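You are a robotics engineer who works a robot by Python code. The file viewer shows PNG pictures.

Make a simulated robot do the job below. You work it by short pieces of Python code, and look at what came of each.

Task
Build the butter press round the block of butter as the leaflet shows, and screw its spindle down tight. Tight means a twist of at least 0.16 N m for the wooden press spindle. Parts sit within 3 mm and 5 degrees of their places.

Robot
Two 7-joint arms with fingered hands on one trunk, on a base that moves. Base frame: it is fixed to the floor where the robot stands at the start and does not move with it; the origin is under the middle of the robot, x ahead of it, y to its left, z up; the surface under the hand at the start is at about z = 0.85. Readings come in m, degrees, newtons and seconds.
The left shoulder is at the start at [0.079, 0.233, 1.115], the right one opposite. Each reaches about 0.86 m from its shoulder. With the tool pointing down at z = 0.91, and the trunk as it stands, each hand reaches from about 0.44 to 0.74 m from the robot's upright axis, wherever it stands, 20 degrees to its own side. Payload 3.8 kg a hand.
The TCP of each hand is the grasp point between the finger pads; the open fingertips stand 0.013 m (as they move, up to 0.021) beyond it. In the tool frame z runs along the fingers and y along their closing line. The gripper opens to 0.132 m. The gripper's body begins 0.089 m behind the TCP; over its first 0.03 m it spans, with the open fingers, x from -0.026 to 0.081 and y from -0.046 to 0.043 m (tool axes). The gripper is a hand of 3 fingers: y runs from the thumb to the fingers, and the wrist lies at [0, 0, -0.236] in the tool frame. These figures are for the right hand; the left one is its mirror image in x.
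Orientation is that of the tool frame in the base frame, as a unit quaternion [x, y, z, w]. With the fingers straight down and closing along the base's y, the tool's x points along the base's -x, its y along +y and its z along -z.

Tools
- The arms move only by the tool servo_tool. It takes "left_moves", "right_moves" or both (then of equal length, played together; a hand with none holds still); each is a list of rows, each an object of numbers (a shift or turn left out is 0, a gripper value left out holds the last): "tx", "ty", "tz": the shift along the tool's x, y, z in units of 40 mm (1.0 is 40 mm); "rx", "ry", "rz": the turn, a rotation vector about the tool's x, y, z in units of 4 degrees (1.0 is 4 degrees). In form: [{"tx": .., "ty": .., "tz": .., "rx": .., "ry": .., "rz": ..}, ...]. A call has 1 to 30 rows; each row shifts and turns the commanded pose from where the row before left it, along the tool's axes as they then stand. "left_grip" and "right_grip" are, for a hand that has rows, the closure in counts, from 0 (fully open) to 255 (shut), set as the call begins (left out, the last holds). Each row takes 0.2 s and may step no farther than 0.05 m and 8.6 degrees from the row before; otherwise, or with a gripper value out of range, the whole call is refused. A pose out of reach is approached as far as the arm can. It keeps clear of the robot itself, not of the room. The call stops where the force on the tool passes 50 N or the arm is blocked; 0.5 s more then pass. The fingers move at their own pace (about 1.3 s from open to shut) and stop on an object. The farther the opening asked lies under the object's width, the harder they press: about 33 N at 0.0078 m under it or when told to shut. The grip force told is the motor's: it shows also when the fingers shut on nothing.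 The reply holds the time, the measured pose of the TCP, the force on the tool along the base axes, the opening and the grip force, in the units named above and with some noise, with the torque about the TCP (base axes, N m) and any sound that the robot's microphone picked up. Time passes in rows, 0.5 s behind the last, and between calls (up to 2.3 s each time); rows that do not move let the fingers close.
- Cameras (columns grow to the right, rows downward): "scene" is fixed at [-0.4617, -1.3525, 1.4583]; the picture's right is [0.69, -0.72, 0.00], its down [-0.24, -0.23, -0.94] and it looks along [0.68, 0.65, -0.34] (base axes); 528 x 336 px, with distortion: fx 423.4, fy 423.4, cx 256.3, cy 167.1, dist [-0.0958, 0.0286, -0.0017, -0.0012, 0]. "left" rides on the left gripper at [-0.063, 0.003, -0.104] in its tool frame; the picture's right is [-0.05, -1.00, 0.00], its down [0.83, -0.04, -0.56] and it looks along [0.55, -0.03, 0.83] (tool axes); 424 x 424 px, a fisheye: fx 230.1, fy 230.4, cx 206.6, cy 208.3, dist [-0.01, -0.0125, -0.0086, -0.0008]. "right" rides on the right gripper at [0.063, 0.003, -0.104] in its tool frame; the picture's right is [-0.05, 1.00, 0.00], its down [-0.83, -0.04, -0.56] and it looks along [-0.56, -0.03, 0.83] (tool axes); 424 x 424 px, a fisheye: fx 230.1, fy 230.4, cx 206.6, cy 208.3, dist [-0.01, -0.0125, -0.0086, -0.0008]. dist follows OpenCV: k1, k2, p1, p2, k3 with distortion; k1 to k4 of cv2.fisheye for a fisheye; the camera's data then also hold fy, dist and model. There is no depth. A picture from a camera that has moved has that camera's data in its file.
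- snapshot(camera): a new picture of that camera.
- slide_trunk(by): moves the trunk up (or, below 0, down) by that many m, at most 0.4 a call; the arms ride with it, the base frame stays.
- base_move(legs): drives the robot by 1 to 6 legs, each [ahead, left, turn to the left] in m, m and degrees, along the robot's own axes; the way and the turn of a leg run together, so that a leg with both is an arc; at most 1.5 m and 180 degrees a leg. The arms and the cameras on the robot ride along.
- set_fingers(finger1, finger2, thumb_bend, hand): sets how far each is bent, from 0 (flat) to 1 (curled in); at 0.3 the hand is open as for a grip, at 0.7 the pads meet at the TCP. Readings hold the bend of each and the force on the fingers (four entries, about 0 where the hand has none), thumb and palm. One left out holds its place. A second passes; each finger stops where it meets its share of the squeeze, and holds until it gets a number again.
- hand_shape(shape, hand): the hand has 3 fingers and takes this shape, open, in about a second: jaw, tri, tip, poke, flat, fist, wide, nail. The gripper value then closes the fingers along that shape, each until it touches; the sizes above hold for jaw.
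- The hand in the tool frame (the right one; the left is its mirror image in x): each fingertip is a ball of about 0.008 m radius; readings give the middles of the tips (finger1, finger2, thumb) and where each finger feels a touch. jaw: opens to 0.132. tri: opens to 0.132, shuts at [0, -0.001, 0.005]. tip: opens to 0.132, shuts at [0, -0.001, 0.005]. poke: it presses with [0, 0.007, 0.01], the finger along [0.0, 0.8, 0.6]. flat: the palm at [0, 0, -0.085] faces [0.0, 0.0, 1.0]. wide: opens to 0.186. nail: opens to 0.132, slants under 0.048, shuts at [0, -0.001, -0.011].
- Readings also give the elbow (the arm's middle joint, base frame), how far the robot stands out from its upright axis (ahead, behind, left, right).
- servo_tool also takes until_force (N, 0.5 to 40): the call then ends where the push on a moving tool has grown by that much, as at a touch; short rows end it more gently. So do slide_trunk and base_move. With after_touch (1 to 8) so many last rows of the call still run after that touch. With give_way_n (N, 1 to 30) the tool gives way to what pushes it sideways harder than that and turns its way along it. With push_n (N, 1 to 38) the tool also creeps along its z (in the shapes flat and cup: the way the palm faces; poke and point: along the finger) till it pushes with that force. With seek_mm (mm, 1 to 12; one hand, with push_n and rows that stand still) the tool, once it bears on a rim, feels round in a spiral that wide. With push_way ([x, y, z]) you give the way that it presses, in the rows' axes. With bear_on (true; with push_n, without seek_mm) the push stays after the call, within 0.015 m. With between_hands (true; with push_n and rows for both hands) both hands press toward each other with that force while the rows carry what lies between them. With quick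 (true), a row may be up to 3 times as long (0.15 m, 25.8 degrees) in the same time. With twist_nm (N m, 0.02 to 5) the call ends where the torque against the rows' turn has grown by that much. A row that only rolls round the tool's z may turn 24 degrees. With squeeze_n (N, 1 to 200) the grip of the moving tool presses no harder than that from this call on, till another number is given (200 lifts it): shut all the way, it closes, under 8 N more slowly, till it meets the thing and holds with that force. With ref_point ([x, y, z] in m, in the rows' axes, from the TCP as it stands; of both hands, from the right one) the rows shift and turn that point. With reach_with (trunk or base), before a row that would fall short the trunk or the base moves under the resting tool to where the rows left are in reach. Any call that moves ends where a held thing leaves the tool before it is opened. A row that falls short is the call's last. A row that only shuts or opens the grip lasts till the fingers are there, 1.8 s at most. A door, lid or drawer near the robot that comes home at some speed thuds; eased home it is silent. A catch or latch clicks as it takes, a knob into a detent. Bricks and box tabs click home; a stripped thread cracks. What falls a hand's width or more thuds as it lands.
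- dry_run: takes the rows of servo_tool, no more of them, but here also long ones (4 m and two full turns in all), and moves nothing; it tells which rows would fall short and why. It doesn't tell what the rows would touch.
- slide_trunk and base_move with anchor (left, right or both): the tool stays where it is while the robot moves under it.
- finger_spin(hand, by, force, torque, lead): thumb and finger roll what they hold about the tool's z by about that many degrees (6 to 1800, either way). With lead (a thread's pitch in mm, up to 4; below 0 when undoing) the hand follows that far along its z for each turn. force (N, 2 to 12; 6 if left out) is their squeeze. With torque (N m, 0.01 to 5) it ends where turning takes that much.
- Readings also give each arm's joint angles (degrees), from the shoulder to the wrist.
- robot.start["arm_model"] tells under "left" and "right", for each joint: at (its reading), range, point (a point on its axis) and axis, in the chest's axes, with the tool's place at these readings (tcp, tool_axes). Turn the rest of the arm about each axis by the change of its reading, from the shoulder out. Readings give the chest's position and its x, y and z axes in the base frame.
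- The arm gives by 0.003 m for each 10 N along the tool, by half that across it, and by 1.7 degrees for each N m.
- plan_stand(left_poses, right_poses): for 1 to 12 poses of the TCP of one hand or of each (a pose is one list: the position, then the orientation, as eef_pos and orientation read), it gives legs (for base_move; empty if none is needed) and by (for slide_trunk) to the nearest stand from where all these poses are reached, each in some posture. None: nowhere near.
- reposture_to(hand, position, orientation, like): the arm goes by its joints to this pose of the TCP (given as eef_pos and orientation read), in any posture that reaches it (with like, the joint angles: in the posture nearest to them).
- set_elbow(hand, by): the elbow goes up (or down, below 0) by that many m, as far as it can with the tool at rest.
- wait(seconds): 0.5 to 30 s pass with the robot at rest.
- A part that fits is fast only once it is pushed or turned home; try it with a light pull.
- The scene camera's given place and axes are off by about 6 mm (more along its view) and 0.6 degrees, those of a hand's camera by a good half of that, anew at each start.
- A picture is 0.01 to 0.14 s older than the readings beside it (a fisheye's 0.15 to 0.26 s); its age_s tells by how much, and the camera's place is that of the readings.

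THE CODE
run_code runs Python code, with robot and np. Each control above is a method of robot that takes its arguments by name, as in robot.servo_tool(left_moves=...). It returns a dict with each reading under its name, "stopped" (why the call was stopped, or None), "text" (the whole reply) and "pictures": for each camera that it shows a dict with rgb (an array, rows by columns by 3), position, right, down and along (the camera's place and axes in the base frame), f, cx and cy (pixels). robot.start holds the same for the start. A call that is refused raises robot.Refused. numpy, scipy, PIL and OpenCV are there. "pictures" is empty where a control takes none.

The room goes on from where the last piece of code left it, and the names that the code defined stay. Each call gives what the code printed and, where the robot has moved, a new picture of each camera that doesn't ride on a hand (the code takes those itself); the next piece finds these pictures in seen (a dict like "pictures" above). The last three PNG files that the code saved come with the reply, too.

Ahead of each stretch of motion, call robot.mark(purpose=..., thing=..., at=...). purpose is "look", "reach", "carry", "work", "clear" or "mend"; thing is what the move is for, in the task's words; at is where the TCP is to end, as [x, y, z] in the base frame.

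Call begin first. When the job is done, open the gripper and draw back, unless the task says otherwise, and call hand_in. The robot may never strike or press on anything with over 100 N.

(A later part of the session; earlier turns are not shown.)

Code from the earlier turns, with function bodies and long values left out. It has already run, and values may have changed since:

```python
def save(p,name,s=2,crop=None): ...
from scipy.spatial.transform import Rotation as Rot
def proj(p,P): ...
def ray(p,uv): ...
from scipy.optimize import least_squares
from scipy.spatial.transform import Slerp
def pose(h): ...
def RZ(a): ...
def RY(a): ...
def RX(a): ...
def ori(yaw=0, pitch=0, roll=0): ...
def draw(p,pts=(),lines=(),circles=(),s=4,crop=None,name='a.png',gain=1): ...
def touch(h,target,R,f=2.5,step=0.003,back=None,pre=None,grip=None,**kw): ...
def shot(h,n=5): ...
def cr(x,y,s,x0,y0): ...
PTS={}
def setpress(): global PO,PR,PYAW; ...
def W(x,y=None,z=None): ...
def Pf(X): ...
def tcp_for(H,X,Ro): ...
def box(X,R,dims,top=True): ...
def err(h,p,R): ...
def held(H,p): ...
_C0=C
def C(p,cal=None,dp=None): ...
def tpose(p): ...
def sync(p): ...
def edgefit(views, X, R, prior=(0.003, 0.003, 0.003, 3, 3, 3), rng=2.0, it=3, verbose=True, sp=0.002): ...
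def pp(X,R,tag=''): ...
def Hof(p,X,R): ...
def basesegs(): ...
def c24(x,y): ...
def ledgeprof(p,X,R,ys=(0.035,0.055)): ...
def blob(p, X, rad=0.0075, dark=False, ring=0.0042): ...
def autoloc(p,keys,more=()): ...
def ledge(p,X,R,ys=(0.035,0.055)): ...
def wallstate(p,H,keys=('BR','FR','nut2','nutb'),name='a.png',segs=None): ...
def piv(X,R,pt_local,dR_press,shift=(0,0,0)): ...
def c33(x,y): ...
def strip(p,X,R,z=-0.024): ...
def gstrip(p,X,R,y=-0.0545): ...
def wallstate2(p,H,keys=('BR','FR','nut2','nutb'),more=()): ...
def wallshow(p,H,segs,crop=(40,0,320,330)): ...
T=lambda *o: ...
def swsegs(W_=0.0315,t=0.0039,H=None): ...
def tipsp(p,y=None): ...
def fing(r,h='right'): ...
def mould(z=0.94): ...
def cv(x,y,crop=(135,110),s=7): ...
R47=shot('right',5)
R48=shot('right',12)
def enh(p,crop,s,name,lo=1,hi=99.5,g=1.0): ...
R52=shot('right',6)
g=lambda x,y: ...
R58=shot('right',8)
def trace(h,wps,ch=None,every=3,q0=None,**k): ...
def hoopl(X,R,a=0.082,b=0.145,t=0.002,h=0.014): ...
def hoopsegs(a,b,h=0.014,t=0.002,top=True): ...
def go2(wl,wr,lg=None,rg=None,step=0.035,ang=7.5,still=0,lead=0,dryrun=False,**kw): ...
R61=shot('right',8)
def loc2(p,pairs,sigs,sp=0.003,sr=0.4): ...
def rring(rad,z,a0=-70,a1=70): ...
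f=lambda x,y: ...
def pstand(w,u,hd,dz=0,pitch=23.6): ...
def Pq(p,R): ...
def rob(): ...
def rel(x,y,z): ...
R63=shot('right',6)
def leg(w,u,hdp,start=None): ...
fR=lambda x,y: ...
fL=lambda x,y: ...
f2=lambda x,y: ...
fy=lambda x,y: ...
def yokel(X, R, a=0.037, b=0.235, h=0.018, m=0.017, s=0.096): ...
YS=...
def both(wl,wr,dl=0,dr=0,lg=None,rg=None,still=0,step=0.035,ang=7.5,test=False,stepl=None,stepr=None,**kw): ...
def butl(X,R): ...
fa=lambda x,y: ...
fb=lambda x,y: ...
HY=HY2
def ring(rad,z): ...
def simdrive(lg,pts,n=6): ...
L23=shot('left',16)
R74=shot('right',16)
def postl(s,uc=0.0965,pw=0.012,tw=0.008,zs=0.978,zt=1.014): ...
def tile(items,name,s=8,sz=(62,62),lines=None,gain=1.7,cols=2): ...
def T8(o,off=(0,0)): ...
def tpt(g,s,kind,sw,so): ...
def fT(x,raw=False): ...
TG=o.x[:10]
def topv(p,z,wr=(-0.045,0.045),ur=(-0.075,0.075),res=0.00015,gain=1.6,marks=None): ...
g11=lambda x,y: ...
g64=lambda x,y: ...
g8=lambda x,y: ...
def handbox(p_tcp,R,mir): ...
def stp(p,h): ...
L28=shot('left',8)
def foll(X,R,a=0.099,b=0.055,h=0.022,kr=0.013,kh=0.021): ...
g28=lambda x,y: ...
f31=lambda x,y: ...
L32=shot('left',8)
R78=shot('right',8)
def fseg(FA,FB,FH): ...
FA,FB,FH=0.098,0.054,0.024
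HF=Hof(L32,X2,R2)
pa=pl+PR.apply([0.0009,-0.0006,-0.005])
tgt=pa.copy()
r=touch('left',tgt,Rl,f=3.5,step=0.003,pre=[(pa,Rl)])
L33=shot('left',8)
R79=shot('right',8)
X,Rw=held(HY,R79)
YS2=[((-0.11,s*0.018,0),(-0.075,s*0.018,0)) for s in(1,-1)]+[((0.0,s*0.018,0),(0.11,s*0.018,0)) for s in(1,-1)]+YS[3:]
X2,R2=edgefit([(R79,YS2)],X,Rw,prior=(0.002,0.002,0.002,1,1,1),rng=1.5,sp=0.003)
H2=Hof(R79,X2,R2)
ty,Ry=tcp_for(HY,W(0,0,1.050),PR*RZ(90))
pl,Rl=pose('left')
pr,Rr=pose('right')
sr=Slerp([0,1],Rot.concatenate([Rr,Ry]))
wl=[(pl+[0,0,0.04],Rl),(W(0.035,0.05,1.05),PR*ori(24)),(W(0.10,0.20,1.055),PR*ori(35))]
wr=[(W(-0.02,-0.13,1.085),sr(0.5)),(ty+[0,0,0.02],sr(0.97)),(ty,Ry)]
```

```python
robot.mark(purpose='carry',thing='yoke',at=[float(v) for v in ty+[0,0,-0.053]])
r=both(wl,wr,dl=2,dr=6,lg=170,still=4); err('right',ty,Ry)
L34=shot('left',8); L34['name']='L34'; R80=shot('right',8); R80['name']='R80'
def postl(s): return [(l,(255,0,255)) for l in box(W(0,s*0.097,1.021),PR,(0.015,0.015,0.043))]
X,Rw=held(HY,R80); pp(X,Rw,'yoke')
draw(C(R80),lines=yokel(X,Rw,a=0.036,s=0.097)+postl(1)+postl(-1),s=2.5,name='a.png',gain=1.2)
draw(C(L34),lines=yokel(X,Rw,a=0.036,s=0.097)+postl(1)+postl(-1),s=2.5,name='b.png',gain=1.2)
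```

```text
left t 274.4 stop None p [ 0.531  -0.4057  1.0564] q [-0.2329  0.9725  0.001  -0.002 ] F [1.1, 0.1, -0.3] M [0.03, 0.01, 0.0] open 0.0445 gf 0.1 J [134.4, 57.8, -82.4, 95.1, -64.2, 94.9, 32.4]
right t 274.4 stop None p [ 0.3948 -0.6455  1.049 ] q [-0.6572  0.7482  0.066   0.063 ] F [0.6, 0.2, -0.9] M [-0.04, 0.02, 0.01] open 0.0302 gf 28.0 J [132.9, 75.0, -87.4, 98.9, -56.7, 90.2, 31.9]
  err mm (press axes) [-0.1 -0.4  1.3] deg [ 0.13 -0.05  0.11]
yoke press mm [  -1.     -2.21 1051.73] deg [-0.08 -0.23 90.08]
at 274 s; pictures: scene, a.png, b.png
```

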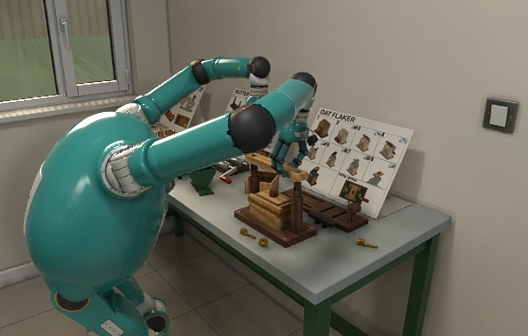

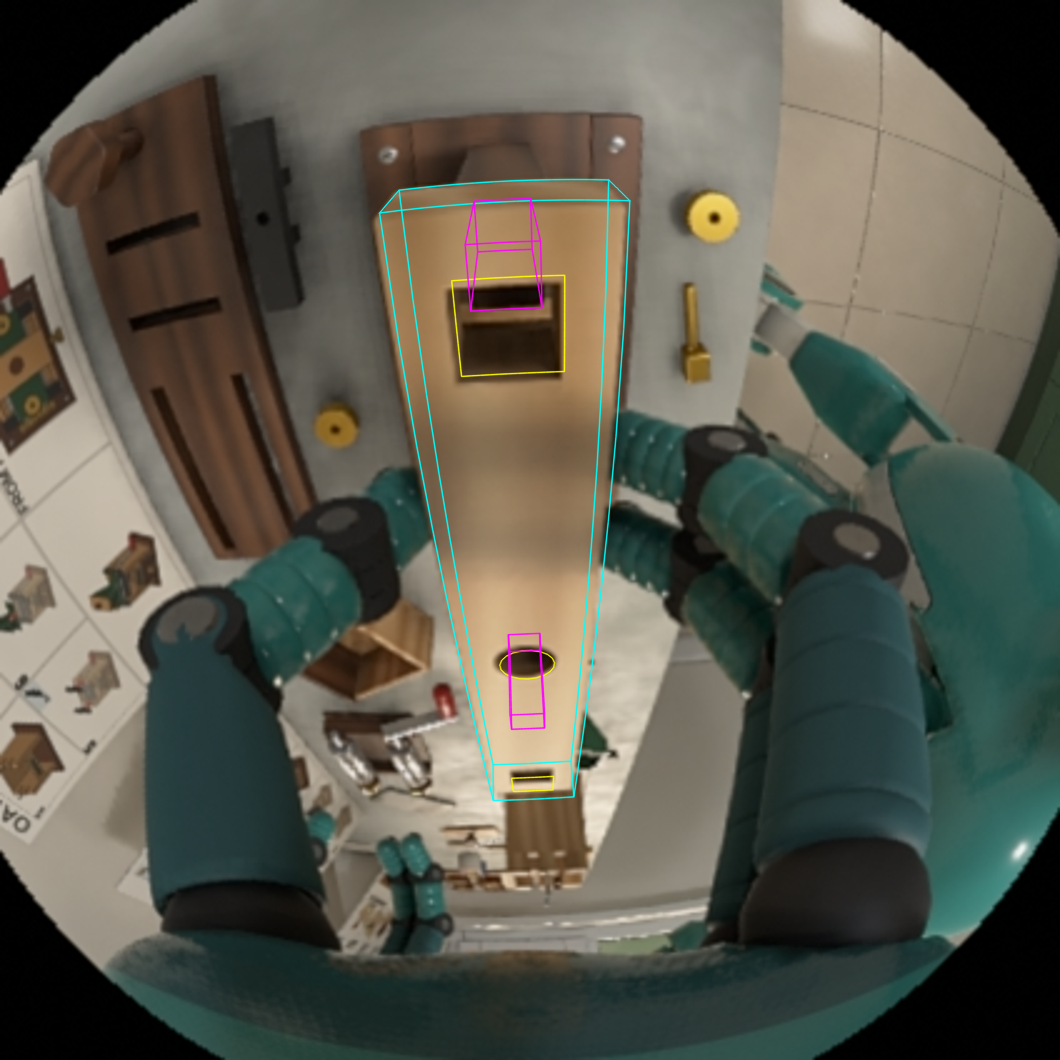

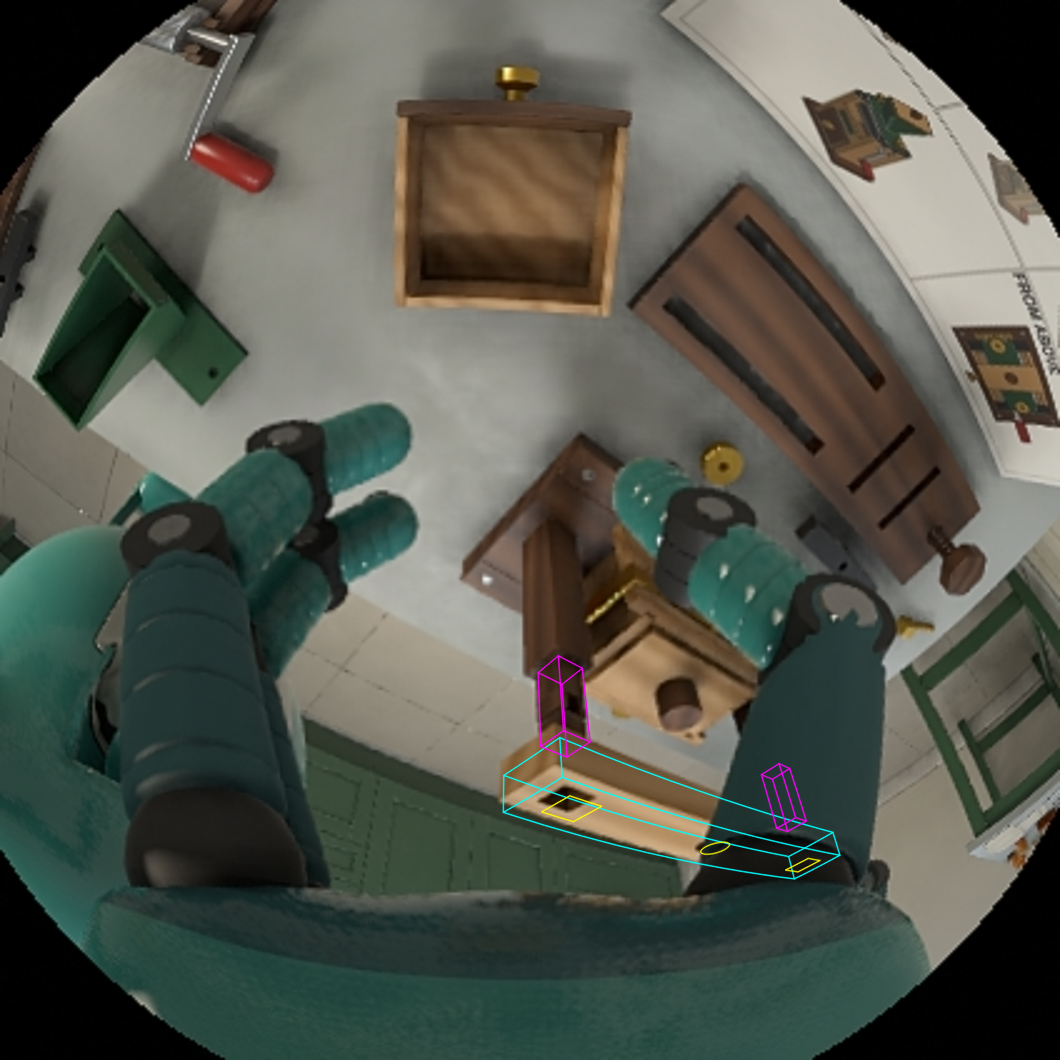

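```python
autoloc(R80,['FR','BR','nutb','nut2','bar']); autoloc(L34,['FL','BL','nut2','hop'][:3])
save(L34,'a.png',s=10,crop=(192,250,296,350)); save(R80,'b.png',s=8,crop=(145,60,265,165)); enh(R80,(185,250,240,330),12,'c.png')
```

```text
localize [0.02 0.11 0.39] [-0.02  0.05 -0.02] res [-0.1  0.1 -0.2 -0.1  0.   0.1  0.3 -0.1  0.1  0.1]
localize [0.45 0.19 0.  ] [-0.04  0.08  0.03] res [ 0.2  0.1  0.  -0.5 -0.   0.4]
at 274 s; pictures: a.png, b.png, c.png
```

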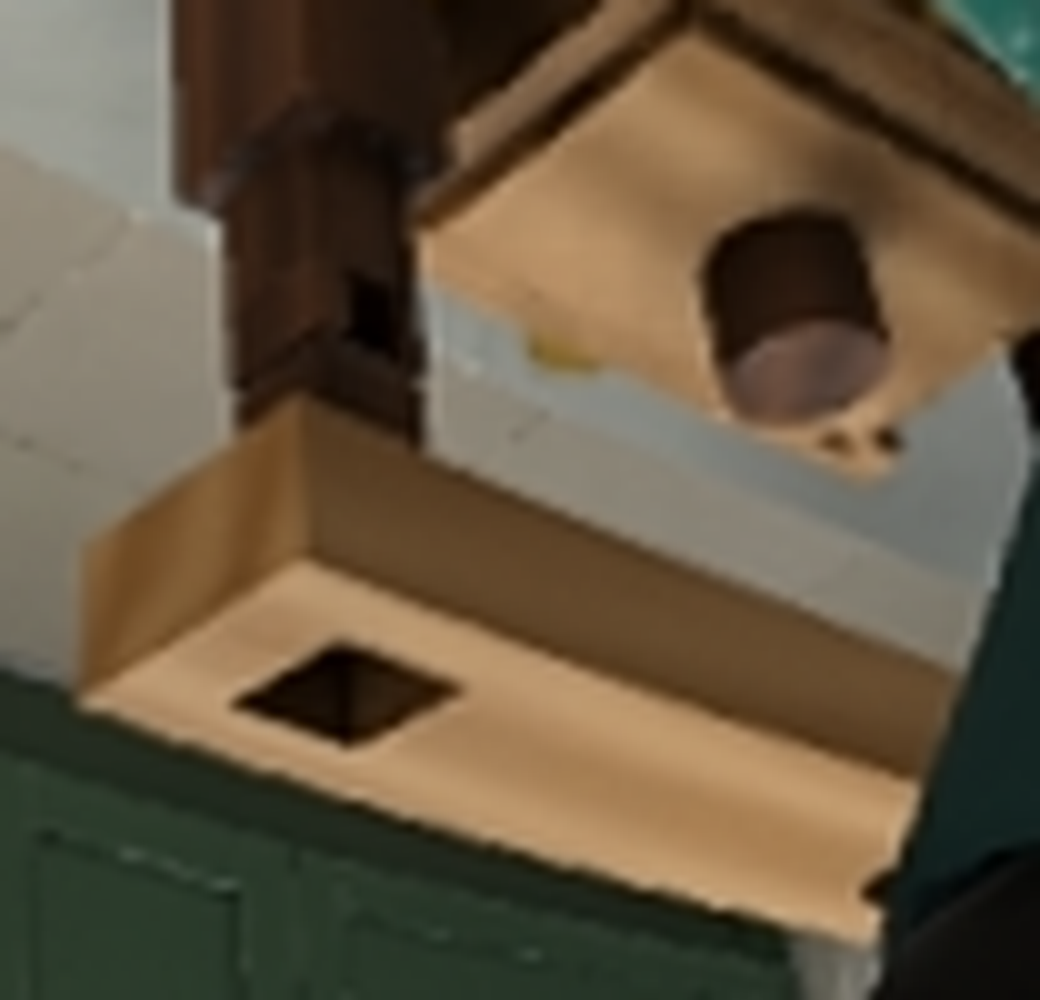

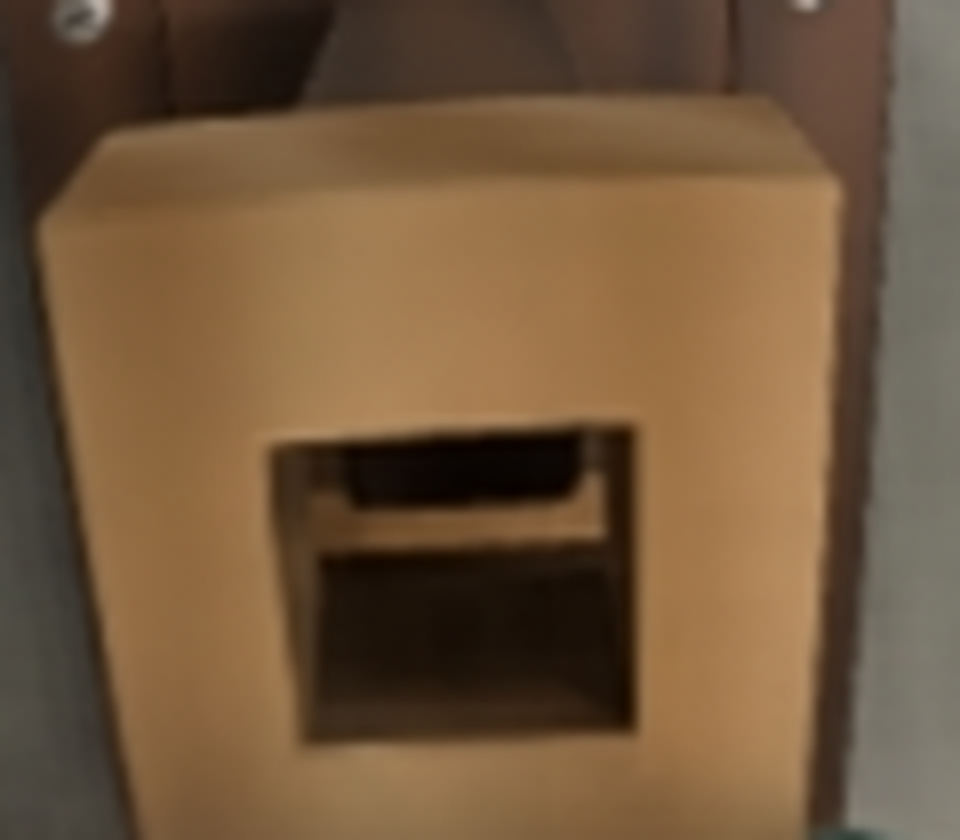

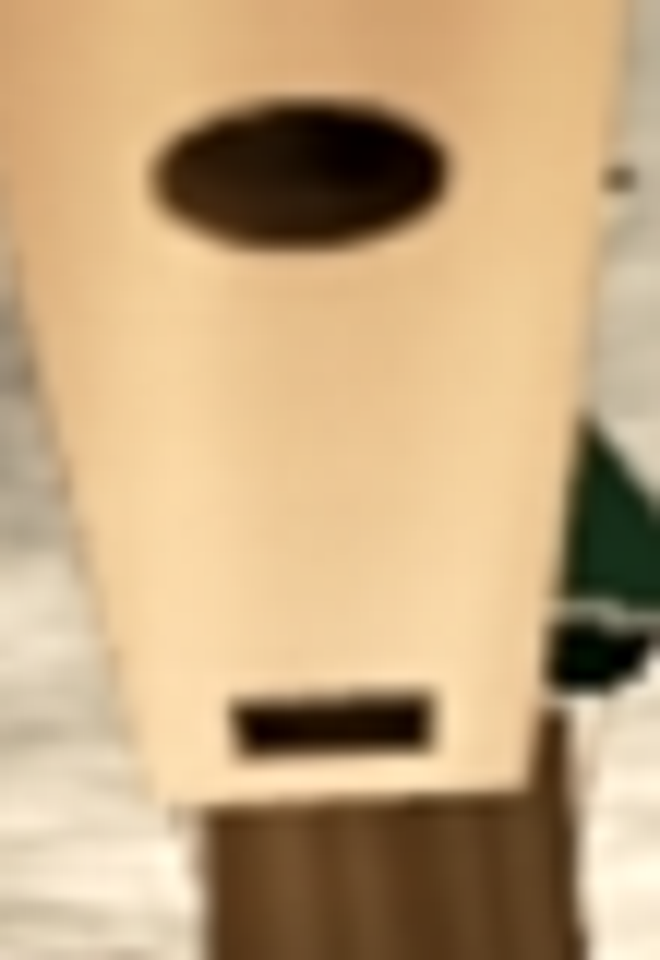

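```python
fa=lambda x,y: cr(x,y,10,192,250); fb=lambda x,y: cr(x,y,8,145,60); fc=lambda x,y: cr(x,y,12,185,250)
# model point = (kL,ks,km_x, ka,km_y, kh)
YO=[(L34,(1,0,0,-1,0,1),fa(302,393)),(L34,(1,0,0,-1,0,0),fa(303,560)),(L34,(1,0,0,1,0,1),fa(82,548)),(L34,(1,0,0,1,0,0),fa(80,700)),
(L34,(0,1,1,0,-1,0),fa(345,640)),(L34,(0,1,1,0,1,0),fa(230,708)),(L34,(0,1,-1,0,1,0),fa(350,749)),(L34,(0,1,-1,0,-1,0),fa(467,688)),
(R80,(-1,0,0,-1,0,0),fb(38,222)),(R80,(-1,0,0,1,0,0),fb(843,180)),(R80,(-1,0,0,-1,0,1),fb(108,133)),(R80,(-1,0,0,1,0,1),fb(765,95)),
(R80,(0,-1,-1,0,-1,0),fb(265,443)),(R80,(0,-1,-1,0,1,0),fb(641,421)),(R80,(0,-1,1,0,-1,0),fb(298,746)),(R80,(0,-1,1,0,1,0),fb(639,733)),(R80,(0,-1,1,0,-1,1),fb(320,555)),(R80,(0,-1,1,0,1,1),fb(605,540)),
(R80,(0,0,0,0,0,0),fc(301,174)),(R80,(0,1,-1,0,-1,0),fc(227,698)),(R80,(0,1,-1,0,1,0),fc(440,690)),(R80,(0,1,1,0,-1,0),fc(237,760)),(R80,(0,1,1,0,1,0),fc(436,753)),(R80,(1,0,0,-1,0,0),fc(162,808)),(R80,(1,0,0,1,0,0),fc(528,790))]
def blobs(p,keys): return [(PTS[k],blob(p,PTS[k],dark=k.startswith('nut') or k=='bar',ring=0.0026 if k.startswith('nut') or k=='bar' else 0.0042),0.35) for k in keys]
FX={'L34':blobs(L34,['FL','BL','nut2'])+[(tpt(TG,1,'s',-1,1),fa(175,197),0.6),(tpt(TG,1,'hh1',-1,1),fa(232,392),0.5),(tpt(TG,1,'hh1',1,1),fa(320,335),0.5),(tpt(TG,1,'hh1',1,-1),fa(418,378),0.5)],
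    'R80':blobs(R80,['FR','BR','nutb','nut2','bar'])+[(tpt(TG,-1,'t',1,-1),fb(345,512),0.7),(tpt(TG,-1,'t',-1,-1),fb(584,500),0.7)]}
def fityoke(YO,FX,pics,X0,R0,dims0=(0.1175,0.018,0.018,0.0085),dsig=0.003):
    def f(x,raw=False):
        X=X0+PR.apply(x[:3]); R=PR*Rot.from_rotvec(x[3:6])*PR.inv()*R0; L,a,h,m=x[6:10]; out=[(x[6:10]-np.array(dims0))/dsig]; D={}
        for j,p in enumerate(pics):
            d=x[10+6*j:16+6*j]; c=_C0(p,None,d); o=[t for t in YO if t[0] is p]
            P=np.array([[k[0]*L+k[1]*0.097+k[2]*m,k[3]*a+k[4]*m,-k[5]*h] for _,k,_u in o]); e=proj(c,R.apply(P)+X)-np.array([t[2] for t in o])
            F=FX[p['name']]; e2=proj(c,np.array([t[0] for t in F]))-np.array([t[1] for t in F])
            out+=[e.ravel()/0.5,(e2/np.array([t[2] for t in F])[:,None]).ravel(),d/np.r_[[0.0008]*3,[np.radians(0.15)]*3]]; D[p['name']]=(np.round(e,1).tolist(),np.round(e2,1).tolist())
        return (X,R,D) if raw else np.concatenate(out)
    o=least_squares(f,np.r_[np.zeros(6),dims0,np.zeros(6*len(pics))],x_scale=0.001,loss='soft_l1'); X,R,D=f(o.x,True)
    for j,p in enumerate(pics): p['dp']=o.x[10+6*j:16+6*j]
    sd=np.sqrt(np.diag(np.linalg.pinv(o.jac.T@o.jac))); print('dims',np.round(o.x[6:10]*1e3,2),'sd',np.round(sd[:3]*1e3,2),np.round(np.degrees(sd[3:6]),2)); print(D)
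    h=o.x[8]; pp(X,R,'yoke')
    for k in(-1,1): print('mortise bottom',k,np.round(Pf(X+R.apply([k*0.097,0,-h]))*1e3,2))
    return X,R,o.x[6:10]
X,Rw=held(HY,R80)
Xy,Ryk,YD=fityoke(YO,FX,[L34,R80],X,Rw)
```

```text
dims [117.45  17.74  20.52   8.62] sd [0.29 0.29 0.41] [0.22 0.38 0.11]
{'L34': ([[-0.2, -0.4], [0.2, 0.4], [0.3, -0.6], [-0.2, 0.5], [-0.7, 0.1], [-0.3, -0.1], [0.6, 0.3], [0.1, 0.0]], [[0.0, 0.4], [0.0, -0.1], [0.0, 0.7], [-0.1, 0.1], [-0.0, -0.3], [-0.1, -1.1], [0.4, -0.7]]), 'R80': ([[-0.1, 0.4], [-0.2, 0.1], [0.1, -0.5], [0.2, -0.3], [0.1, -0.4], [-0.4, -0.2], [0.5, 0.2], [-0.2, -0.4], [0.1, 2.1], [0.1, 2.1], [0.2, 0.5], [0.4, 0.1], [-0.4, -0.0], [0.4, 0.1], [-0.3, -0.1], [-1.0, -0.5], [-0.0, -0.5]], [[-0.1, -0.0], [-0.1, -0.2], [0.1, 0.0], [0.1, 0.2], [0.2, 0.1], [0.2, -0.0], [-1.0, 0.1]])}
yoke press mm [  -0.49   -1.02 1049.86] deg [-0.16  1.29 90.31]
mortise bottom -1 [   0.09  -98.45 1031.53]
mortise bottom 1 [  -0.96   95.49 1027.15]
at 274 s; pictures: none, as the robot has not moved
```

```python
HY=Hof(R80,Xy,Ryk); sync(R80)
Rg=PR*RZ(90)*RY(0.3)
ta,Ra=tcp_for(HY,W(0.0,0.0,1.046),Rg); tgt=ta+[0,0,0.9955-1.046]
print(Pf(ta),Pf(pose('right')[0]))
robot.mark(purpose='carry',thing='yoke',at=[float(v) for v in tgt])
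p0,R0_=pose('right')
r=touch('right',tgt,Ra,f=4,step=0.004,pre=[(ta+[0,0,0.002],Ra),(ta,Ra)]); fing(r)
L35=shot('left',8); L35['name']='L35'; L35['dp']=L34['dp']; R81=shot('right',8); R81['name']='R81'
autoloc(R81,['FR','BR','nutb','nut2','bar'])
X,Rw=held(HY,R81); pp(X,Rw,'yoke')
def yokel2(X,R): return yokel(X,R,a=0.0355,h=0.02,m=0.0172,s=0.097)
draw(C(R81),lines=yokel2(X,Rw)+postl(1)+postl(-1),s=2.5,name='a.png',gain=1.2)
draw(C(L35),lines=yokel2(W(0,0,0.998),PR*RZ(90)),s=8,crop=(185,230,315,340),name='b.png',gain=1.2)
```

```text
[ 0.     -0.0554  1.0437] [-0.0002 -0.0565  1.0486]
right t 278.0 stop stopped in row 14 (right hand): the force on the tool changed by as much as was asked; the commanded pose now lies on the row's line, as far along as the tool got p [ 0.395  -0.6441  0.9973] q [-0.6539  0.7498  0.073   0.07  ] F [-0.2, -0.6, -0.2] M [0.02, 0.0, 0.01] open 0.0302 gf 27.2 J [127.1, 75.7, -88.2, 103.0, -59.7, 83.7, 32.2]
  !! ["stopped in row 14 (right hand): the force on the tool changed by as much as was asked; the commanded pose now lies on the row's line, as far along as the tool got"]
  tips [[0.0125, 0.0238, 0.0045], [-0.0124, 0.0221, 0.0054], [0.0002, -0.0239, 0.0041]] bend [0.61, 0.61, 0.61] ff [14.2, 13.5, 0.1, 0.1, 27.3, 0.1] touch [[0.0112, 0.0182, 0.0044], [-0.0121, 0.018, 0.0052], [-0.0008, -0.0176, 0.0034]] meanF None
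localize [ 0.89 -0.01  0.63] [-0.06  0.1   0.02] res [-0.1  0.4  0.  -0.2  0.  -0.2  0.1  0.2  0.2 -0.1]
yoke press mm [  0.19   0.33 998.7 ] deg [ 0.07  0.25 89.91]
at 278 s; pictures: scene, a.png, b.png
```

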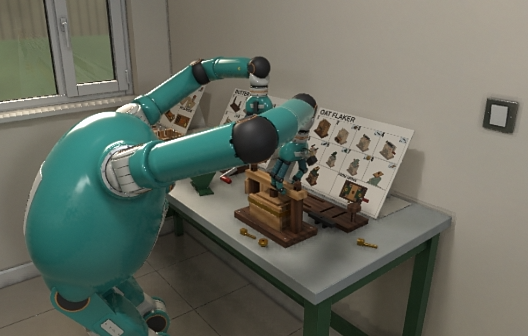

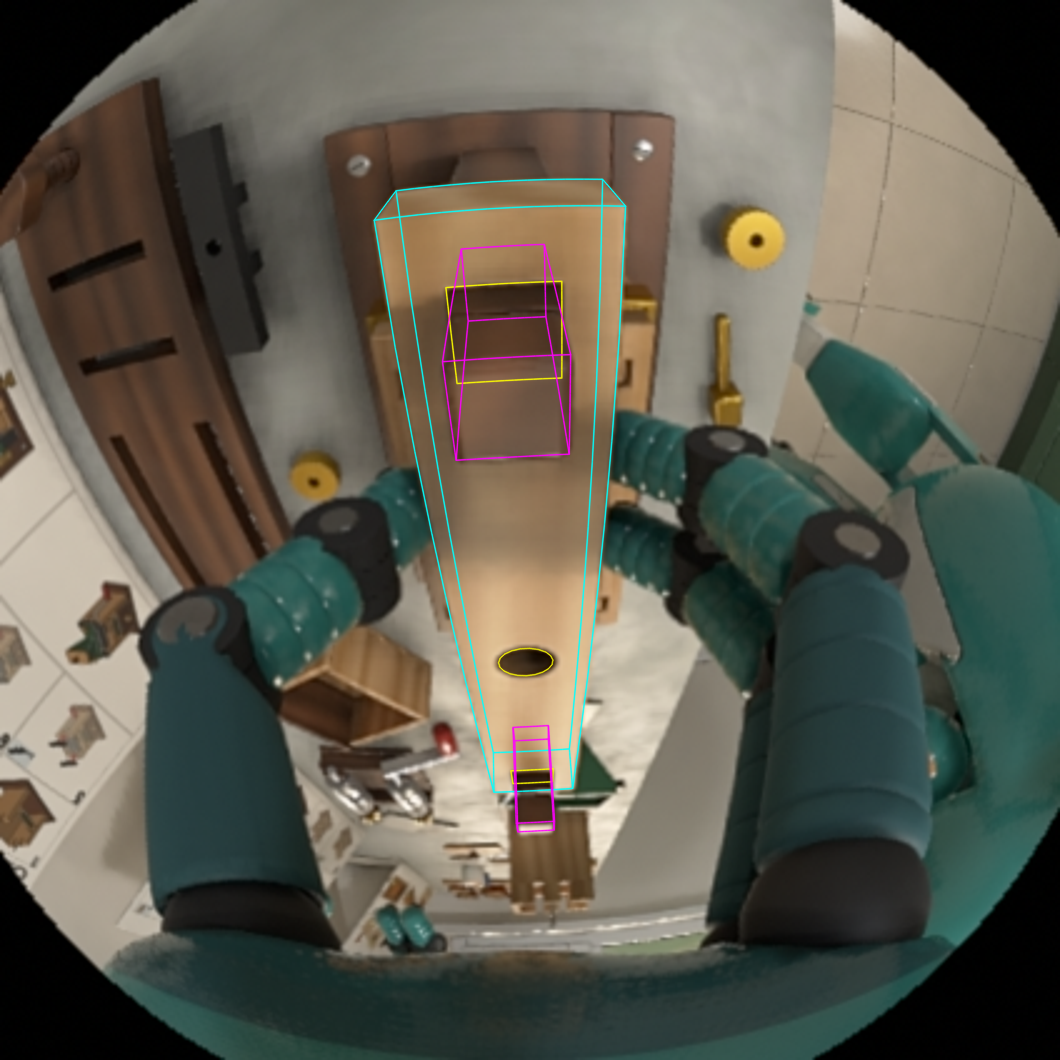

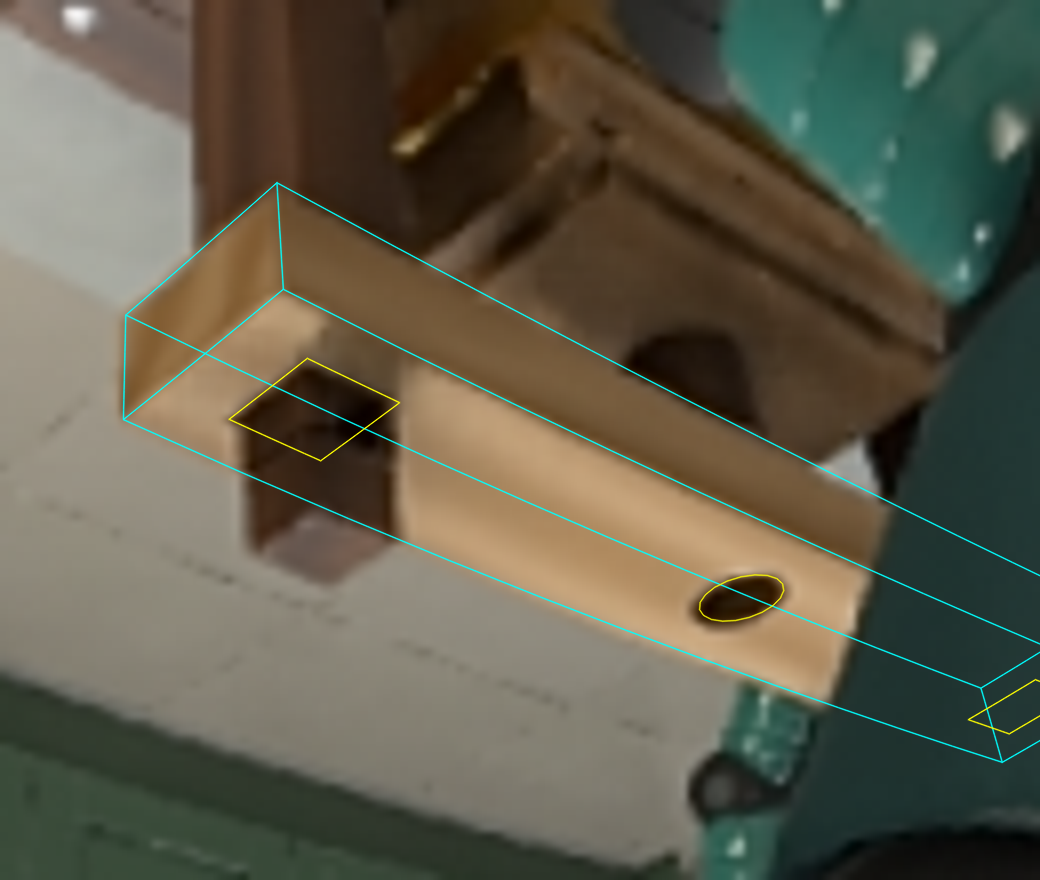

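```python
P1=W(-0.098,0.0,0.857); P2=W(0.135,-0.255,0.857)
for p,k in ((R47,['nut2','bar']),(R58,['nutb','bar']),(R52,['BR','nut2','bar'])):
    if 'dp' not in p: autoloc(p,k)
tile([(R48,P1),(L23,P1),(R81,P1),(R74,P1)],'a.png',s=7,sz=(72,72),gain=1.0)
tile([(R61,P2),(R52,P2),(R63,P2),(L32,P2)],'b.png',s=9,sz=(56,56),gain=1.0)
save(L28,'c.png',s=10,crop=(160,0,250,65))
```

```text
localize [ 0.02 -0.04 -0.11] [ 0.02  0.   -0.01] res [ 0.1 -0.  -0.1 -0. ]
localize [-0.3   0.06  0.52] [ 0.03  0.08 -0.28] res [ 0.1  0.1 -0.6  0.4  0.4 -0.5]
R48 (267, 32)
L23 (69, 105)
R81 (252, 115)
R74 (291, 7)
R61 (204, 18)
R52 (164, 239)
R63 (14, 90)
L32 (368, 98)
at 278 s; pictures: a.png, b.png, c.png
```

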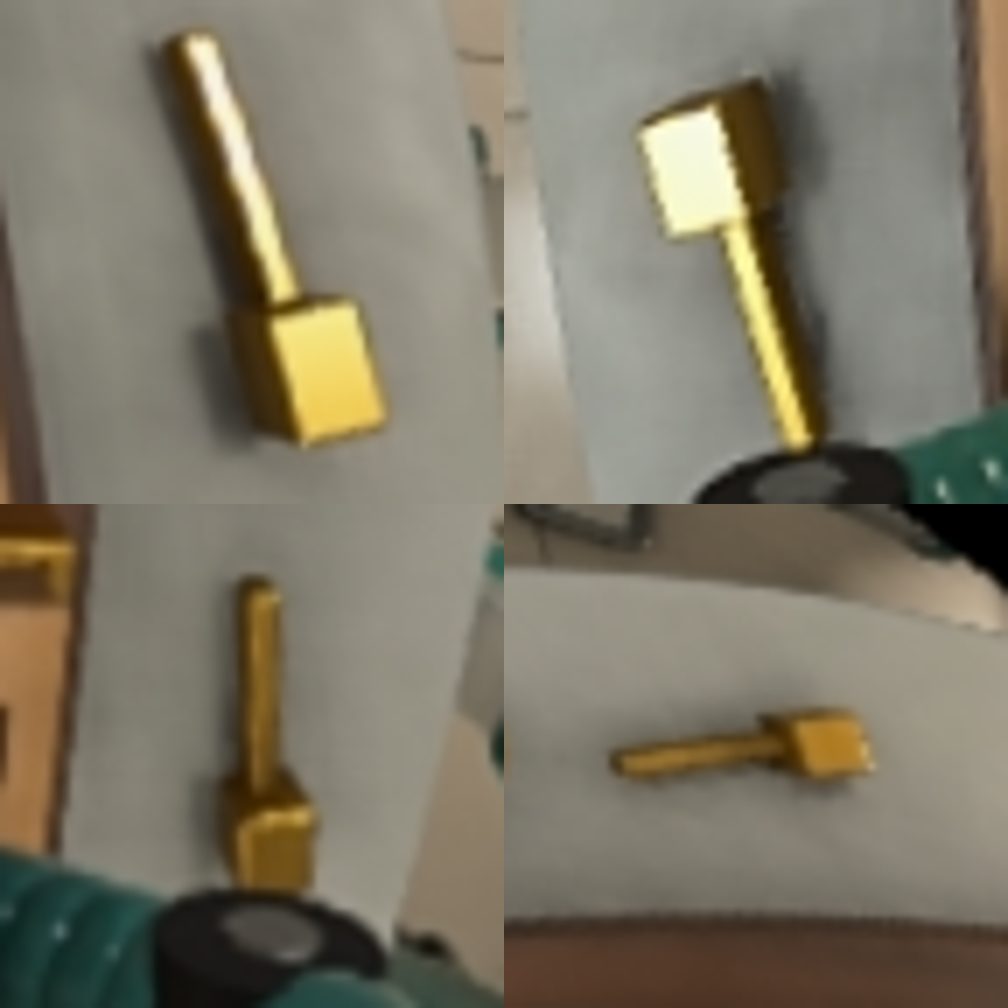

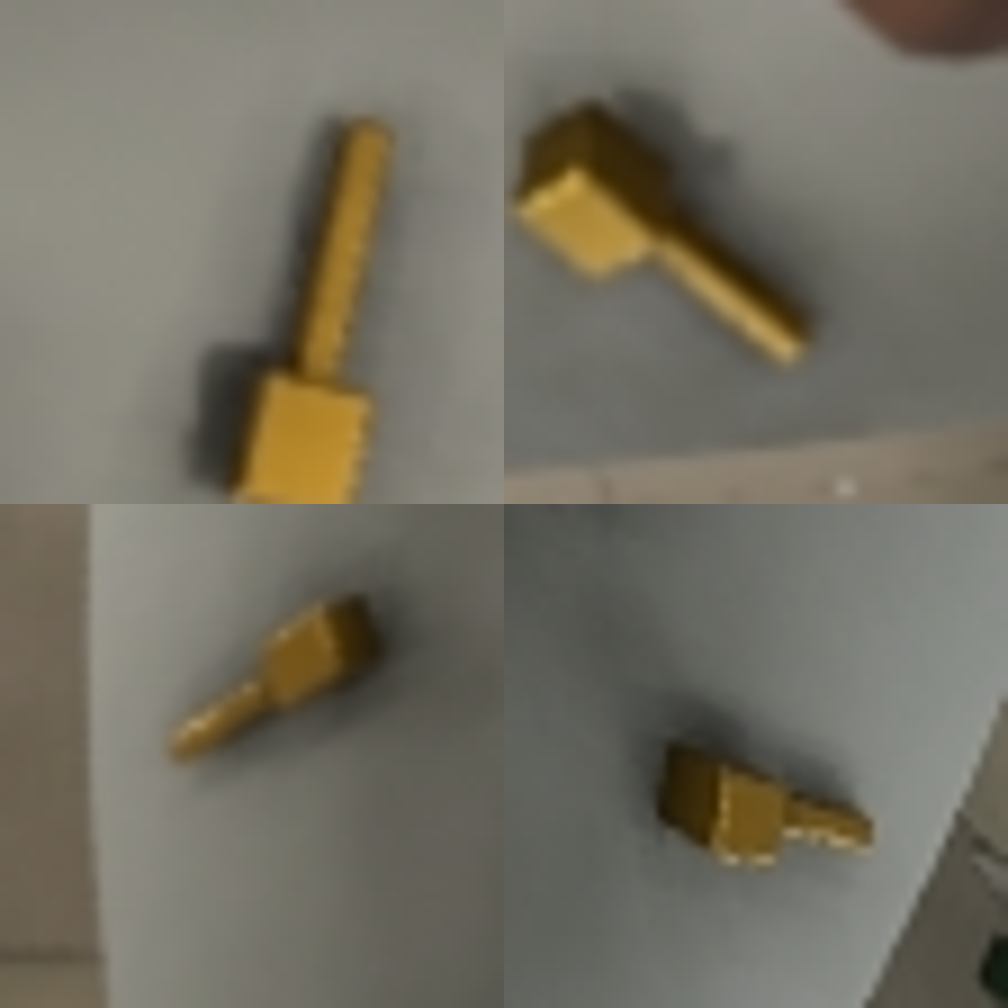

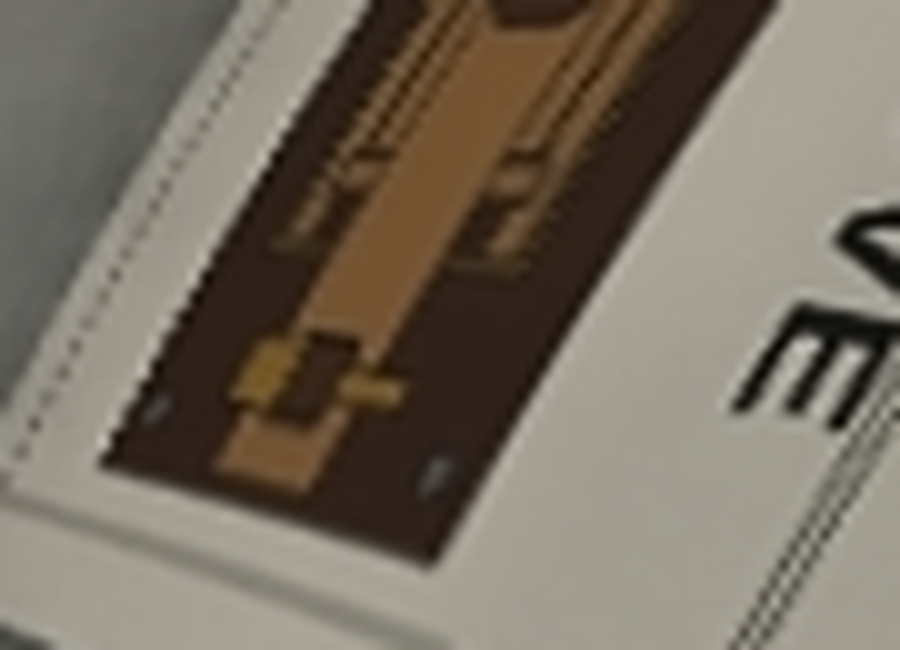

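```python
def Tn(o,s,off=(0,0)): return lambda x,y: cr(x-off[0],y-off[1],s,*o)
q48=Tn((267,32),7); q23=Tn((69,105),7,(504,0)); q81=Tn((252,115),7,(0,504)); q74=Tn((291,7),7,(504,504))
q61=Tn((204,18),9); q52=Tn((164,239),9,(504,0)); q63=Tn((14,90),9,(0,504)); q32=Tn((368,98),9,(504,504))
# pin frame: x toward tip, origin head centre on the table; y left. pin1: x=-u, y=+w. code (ix, iy, top) or 'tip'
O1=[(R48,(1,1,1),q48(272,312)),(R48,(1,-1,1),q48(358,298)),(R48,(-1,-1,1),q48(388,428)),(R48,(-1,1,1),q48(302,447)),(R48,(1,1,0),q48(228,312)),(R48,(-1,1,0),q48(250,432)),(R48,'tip',q48(188,38)),
(L23,(-1,-1,1),q23(640,130)),(L23,(-1,1,1),q23(718,100)),(L23,(1,1,1),q23(748,215)),(L23,(1,-1,1),q23(668,240)),(L23,(-1,1,0),q23(762,75)),(L23,(1,1,0),q23(788,190)),
(R81,(1,1,1),q81(238,820)),(R81,(1,-1,1),q81(315,808)),(R81,(1,1,0),q81(222,785)),(R81,(1,-1,0),q81(285,768)),(R81,'tip',q81(258,586)),
(R74,(1,-1,1),q74(795,720)),(R74,(-1,-1,1),q74(860,713)),(R74,(-1,1,1),q74(877,770)),(R74,(1,1,1),q74(815,778)),(R74,(1,-1,0),q74(758,718)),(R74,'tip',q74(620,765))]
O2=[(R61,(1,1,1),q61(270,372)),(R61,(1,-1,1),q61(372,397)),(R61,(-1,1,1),q61(240,492)),(R61,'tip',q61(368,122)),
(R52,(-1,1,1),q52(575,172)),(R52,(-1,-1,1),q52(515,208)),(R52,(1,-1,1),q52(600,280)),(R52,(1,1,1),q52(660,242)),(R52,(-1,1,0),q52(592,100)),(R52,'tip',q52(798,348)),
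(R63,(-1,-1,1),q63(322,605)),(R63,(-1,1,1),q63(343,665)),(R63,(1,1,1),q63(283,712)),(R63,(1,-1,1),q63(262,655)),(R63,'tip',q63(176,752)),
(L32,(-1,1,1),q32(725,768)),(L32,(-1,-1,1),q32(718,862)),(L32,(1,-1,1),q32(775,868)),(L32,(1,1,1),q32(785,785)),(L32,'tip',q32(868,832))]
def fP(x,raw=False):
    hl,hw,hh,sl,sz=x[:5]; out=[];D=[]
    for j,O in enumerate((O1,O2)):
        w,u,yaw,z0=x[5+4*j:9+4*j]; R=PR*RZ(np.degrees(yaw)); X=W(w,u,z0)
        for p,k,uv in O:
            P=[hl/2+sl,0,sz] if k=='tip' else [k[0]*hl/2,k[1]*hw/2,k[2]*hh]
            e=proj(C(p),X+R.apply(P))-uv; out.append(e/0.5); D.append(np.round(e,1).tolist())
        out.append([(z0-0.85)/0.0007])
    return D if raw else np.concatenate(out)
o=least_squares(fP,[0.014,0.013,0.016,0.038,0.004,-0.098,0.013,-1.6,0.85,0.133,-0.243,-1.0,0.85],x_scale=0.001,loss='soft_l1'); xp=o.x
print('hl hw hh sl sz',np.round(xp[:5]*1e3,2)); 
for j in (0,1): print(np.round(xp[5+4*j:7+4*j]*1e3,1),np.round(np.degrees(xp[7+4*j]),1),np.round(xp[8+4*j],4))
print(fP(xp,True))
def pinl(X,R,hl=None,hw=None,hh=None,sl=None,sz=None,r=0.003):
    hl,hw,hh,sl,sz=[a if a is not None else b for a,b in zip((hl,hw,hh,sl,sz),PD)]
    L=[(l,(0,255,255)) for l in box(X+R.apply([0,0,hh]),R,(hl,hw,hh))]
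    for y in(-r,r): L.append((R.apply(np.array([[hl/2,y,sz],[hl/2+sl,y,sz]]))+X,(255,0,255)))
    t=np.linspace(0,2*np.pi,16); L.append((R.apply(np.stack([0*t+hl/2+sl,r*np.cos(t),sz+r*np.sin(t)],1))+X,(255,0,255)))
    return L
PD=xp[:5].copy(); XP=[W(xp[5+4*j],xp[6+4*j],xp[8+4*j]) for j in(0,1)]; RP=[PR*RZ(np.degrees(xp[7+4*j])) for j in (0,1)]
tile([(R48,P1),(L23,P1),(R52,W(0.135,-0.245,0.857)),(R61,W(0.135,-0.245,0.857))],'a.png',s=7,sz=(72,72),gain=1.3,lines=pinl(XP[0],RP[0])+pinl(XP[1],RP[1]))
```

```text
hl hw hh sl sz [17.1  12.92 14.52 38.38  4.36]
[-102.6   14.9] -80.6 0.8506
[ 114.9 -237.2] -65.1 0.8497
[[-0.8, 0.6], [-0.4, 0.0], [-0.0, -0.3], [-0.1, -0.2], [-0.7, -0.0], [1.0, 0.1], [0.0, -1.0], [-0.4, -1.1], [-0.0, -0.1], [0.1, 0.5], [0.1, -0.2], [-0.3, 0.2], [0.0, -0.2], [0.6, 0.5], [-0.2, 0.7], [-0.6, -1.1], [0.2, -0.0], [0.2, 0.4], [-0.3, -0.2], [-0.1, 0.1], [-0.3, 0.0], [-0.7, -0.3], [0.3, -0.4], [0.1, 0.0], [-0.2, -0.0], [0.0, -0.1], [-0.1, 0.8], [0.2, 0.1], [0.6, 0.2], [-0.4, 0.3], [-0.7, -0.2], [0.3, 0.2], [-0.0, -0.0], [0.1, -0.2], [-0.4, 0.4], [-0.3, 0.5], [-0.4, -0.2], [-0.4, -0.5], [0.1, 0.3], [-0.0, 0.9], [-0.8, -1.0], [-0.3, -0.5], [0.1, 0.4], [-0.5, -0.2]]
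R48 (267, 32)
L23 (69, 105)
R52 (154, 226)
R61 (190, 16)
at 278 s; pictures: a.png
```

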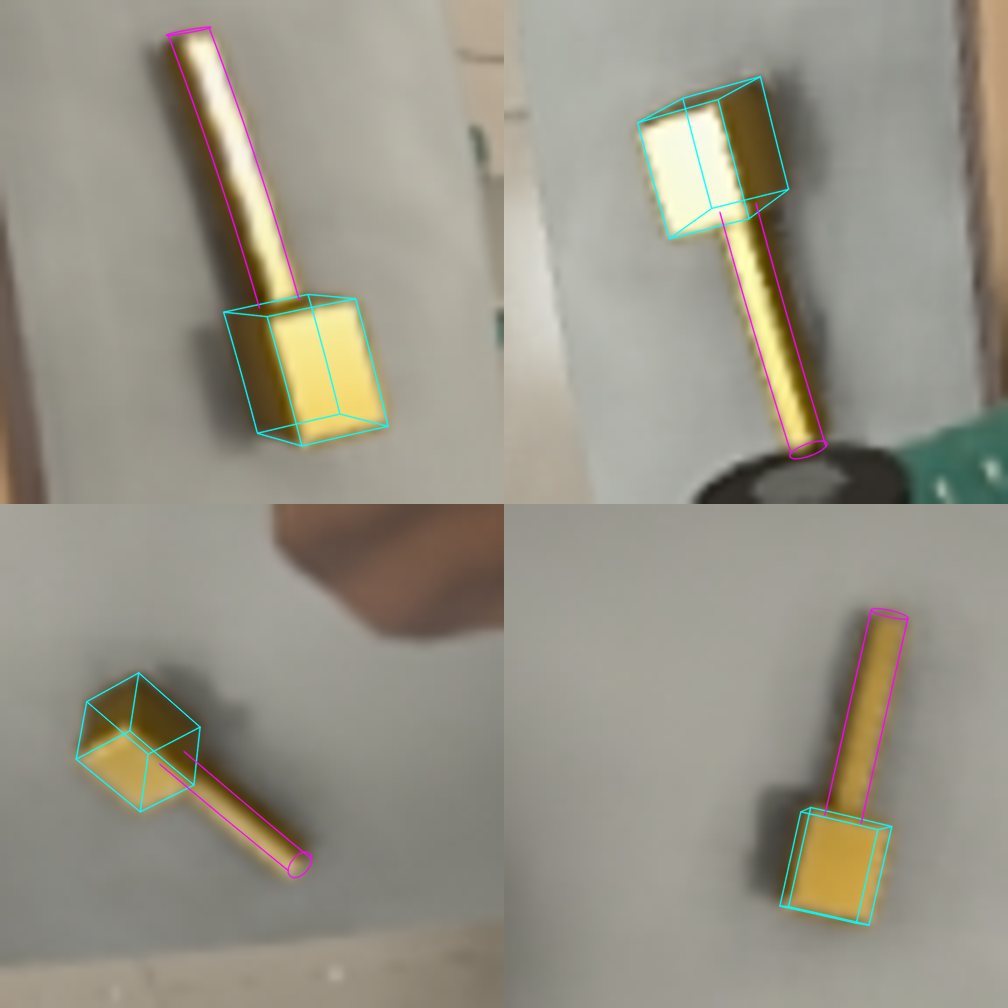

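```python
def ontool(p,uv,x):
    tp,tR=tpose(p); c=C(p); d=tR.inv().apply(ray(c,uv)); o=tR.inv().apply(c['position']-tp); return o+d*(x-o[0])/d[0]
for p,m,pts in((R80,1,[((857,540),0.022),((905,545),0.018),((730,440),0.02),((335,517),0.009),((185,622),0.011),((138,640),0.007)]),(L32,-1,[((232,517),0.022),((178,540),0.018),((815,592),0.011),((865,610),0.007)]),(L34,-1,[((172,528),0.022),((122,545),0.018),((845,600),0.011),((895,630),0.007)])):
    print(p['name'],p['st'][p['h']+'_opening'],[np.round(ontool(p,cr(*uv,2.5,0,0),m*x)*1e3).tolist() for uv,x in pts])
```

```text
R80 0.0302 [[22.0, 47.0, -44.0], [18.0, 59.0, -41.0], [20.0, 39.0, -10.0], [9.0, -33.0, -13.0], [11.0, -50.0, -44.0], [7.0, -62.0, -44.0]]
L32 0.017 [[-22.0, 41.0, -43.0], [-18.0, 51.0, -43.0], [-11.0, -48.0, -42.0], [-7.0, -60.0, -42.0]]
L34 0.0445 [[-22.0, 50.0, -46.0], [-18.0, 61.0, -46.0], [-11.0, -53.0, -44.0], [-7.0, -64.0, -48.0]]
at 278 s; pictures: none, as the robot has not moved
```

```python
def pin_tcp(X,R,tilt,zc=0.0108,xo=0.001):
    yaw=(PR.inv()*R).as_euler('xyz',degrees=True)[2]
    Rt=R*RX(tilt)*R.inv()*PR*ori(yaw+24.8)
    P=X+R.apply([xo,0,zc])
    return P-Rt.apply([-0.006,-0.0005,0.0045]),Rt
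XP[0][2]=0.85; XP[1][2]=0.85
t1,Rt1=pin_tcp(XP[0],RP[0],3.5); t2,Rt2=pin_tcp(XP[1],RP[1],2)
for nm,t,Rt,X,R,tp in(('L',t1,Rt1,XP[0],RP[0],[[-0.012,0.0125,0.005],[0.012,0.008,0.005],[0,-0.0135,0.004]]),('R',t2,Rt2,XP[1],RP[1],[[-0.012,0.0125,0.005],[0.012,0.008,0.005],[0,-0.0135,0.004]])):
    print(nm,np.round(Pf(t),4),np.round(R.inv().apply(Rt.apply(tp)+t-X)*1e3,1).tolist())
sync(R81); pl,Rl=pose('left'); pr,Rr=pose('right')
s1=Slerp([0,1],Rot.concatenate([Rl,Rt1])); s2=Slerp([0,1],Rot.concatenate([Rr,Rt2]))
wl=[(W(0.02,0.185,1.07),s1(0.25)),(W(-0.085,0.12,1.055),s1(0.6)),(W(-0.118,0.04,0.99),s1(0.97)),(t1+[0,0,0.045]+PR.apply([-0.006,0,0]),Rt1)]
wr=[(pr+[0,0,0.03],Rr),(pr+PR.apply([0.005,-0.005,0.06]),s2(0.05)),(W(0.06,-0.16,1.055),s2(0.45)),(W(0.105,-0.23,0.98),s2(0.9)),(t2+[0,0,0.045],Rt2)]
both(wl,wr,dl=8,dr=2,test=True,still=3)
trace('left',wl+[(t1,Rt1)],every=5); trace('right',wr+[(t2,Rt2)],every=6)
```

```text
L [-0.1056  0.0191  0.8652] [[1.0, 14.3, 11.2], [-18.9, 0.2, 10.3], [1.0, -14.3, 10.4]]
R [ 0.1109 -0.2339  0.8652] [[1.0, 14.3, 10.8], [-18.9, 0.2, 10.3], [1.0, -14.3, 10.8]]
0 [0.102 0.201 1.056] [ 0.    -0.055  0.996] d 0.28
2 [0.102 0.201 1.056] [ 0.    -0.055  1.014] d 0.28
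4 [0.102 0.201 1.056] [ 0.009 -0.065  1.056] d 0.28
6 [0.102 0.201 1.056] [ 0.025 -0.092  1.056] d 0.30
8 [0.089 0.199 1.06 ] [ 0.041 -0.125  1.056] d 0.33
10 [0.038 0.189 1.069] [ 0.057 -0.155  1.055] d 0.34
12 [-0.014  0.172  1.068] [ 0.07  -0.177  1.051] d 0.36
14 [-0.065  0.14   1.061] [ 0.083 -0.199  1.038] d 0.37
16 [-0.094  0.107  1.05 ] [ 0.094 -0.217  1.015] d 0.38
18 [-0.112  0.07   1.025] [ 0.104 -0.229  0.986] d 0.37
20 [-0.118  0.04   0.989] [ 0.11  -0.234  0.927] d 0.36
22 [-0.113  0.022  0.926] [ 0.111 -0.234  0.91 ] d 0.34
24 [-0.112  0.019  0.91 ] [ 0.111 -0.234  0.91 ] d 0.34
26 [-0.112  0.019  0.91 ] [ 0.111 -0.234  0.91 ] d 0.34
27 every row is in reach
left fingertips at the last pose, as now bent (base frame): [[0.326, -0.554, 0.908], [0.315, -0.532, 0.907], [0.266, -0.57, 0.905]]
right fingertips at the last pose, as now bent (base frame): [[0.49, -0.814, 0.905], [0.506, -0.832, 0.906], [0.462, -0.854, 0.905]]
0 [ 0.517 -0.406  1.06 ] [140.  58. -89.  97. -60.  91.  29.] err 0.0000 0.0 margin 24 elbow [ 0.52 -0.11  1.28]
5 [ 0.379 -0.431  1.065] [143.  47. -79. 108. -58.  90.  18.] err 0.0000 0.0 margin 25 elbow [ 0.5  -0.17  1.29]
10 [ 0.298 -0.51   1.021] [142.  27. -78. 100. -64.  87.  -8.] err 0.0000 0.0 margin 28 elbow [ 0.46 -0.27  1.27]
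15 [ 0.297 -0.557  0.882] [131.  15. -88.  94. -79.  77. -21.] err 0.0000 0.0 margin 38 elbow [ 0.46 -0.32  1.19]
16 [ 0.3   -0.557  0.865] [129.  14. -89.  94. -80.  76. -21.] err 0.0000 0.0 margin 37 elbow [ 0.46 -0.32  1.18]
0 [ 0.394 -0.645  1.013] [130.  76. -89. 102. -58.  85.  32.] err 0.0000 0.0 margin 30 elbow [ 0.11 -0.79  1.23]
6 [ 0.424 -0.716  1.056] [135.  74. -94.  86. -58.  90.  58.] err 0.0000 0.0 margin 25 elbow [ 0.11 -0.78  1.25]
12 [ 0.455 -0.794  1.041] [133.  69. -99.  69. -62.  90.  88.] err 0.0000 0.0 margin 25 elbow [ 0.14 -0.77  1.24]
18 [ 0.478 -0.836  0.949] [123.  63. -99.  61. -67.  83. 124.] err 0.0000 0.0 margin 32 elbow [ 0.18 -0.77  1.2 ]
21 [ 0.48  -0.838  0.865] [113.  61. -97.  62. -71.  76. 132.] err 0.0000 0.0 margin 39 elbow [ 0.18 -0.78  1.15]
at 278 s; pictures: scene
```

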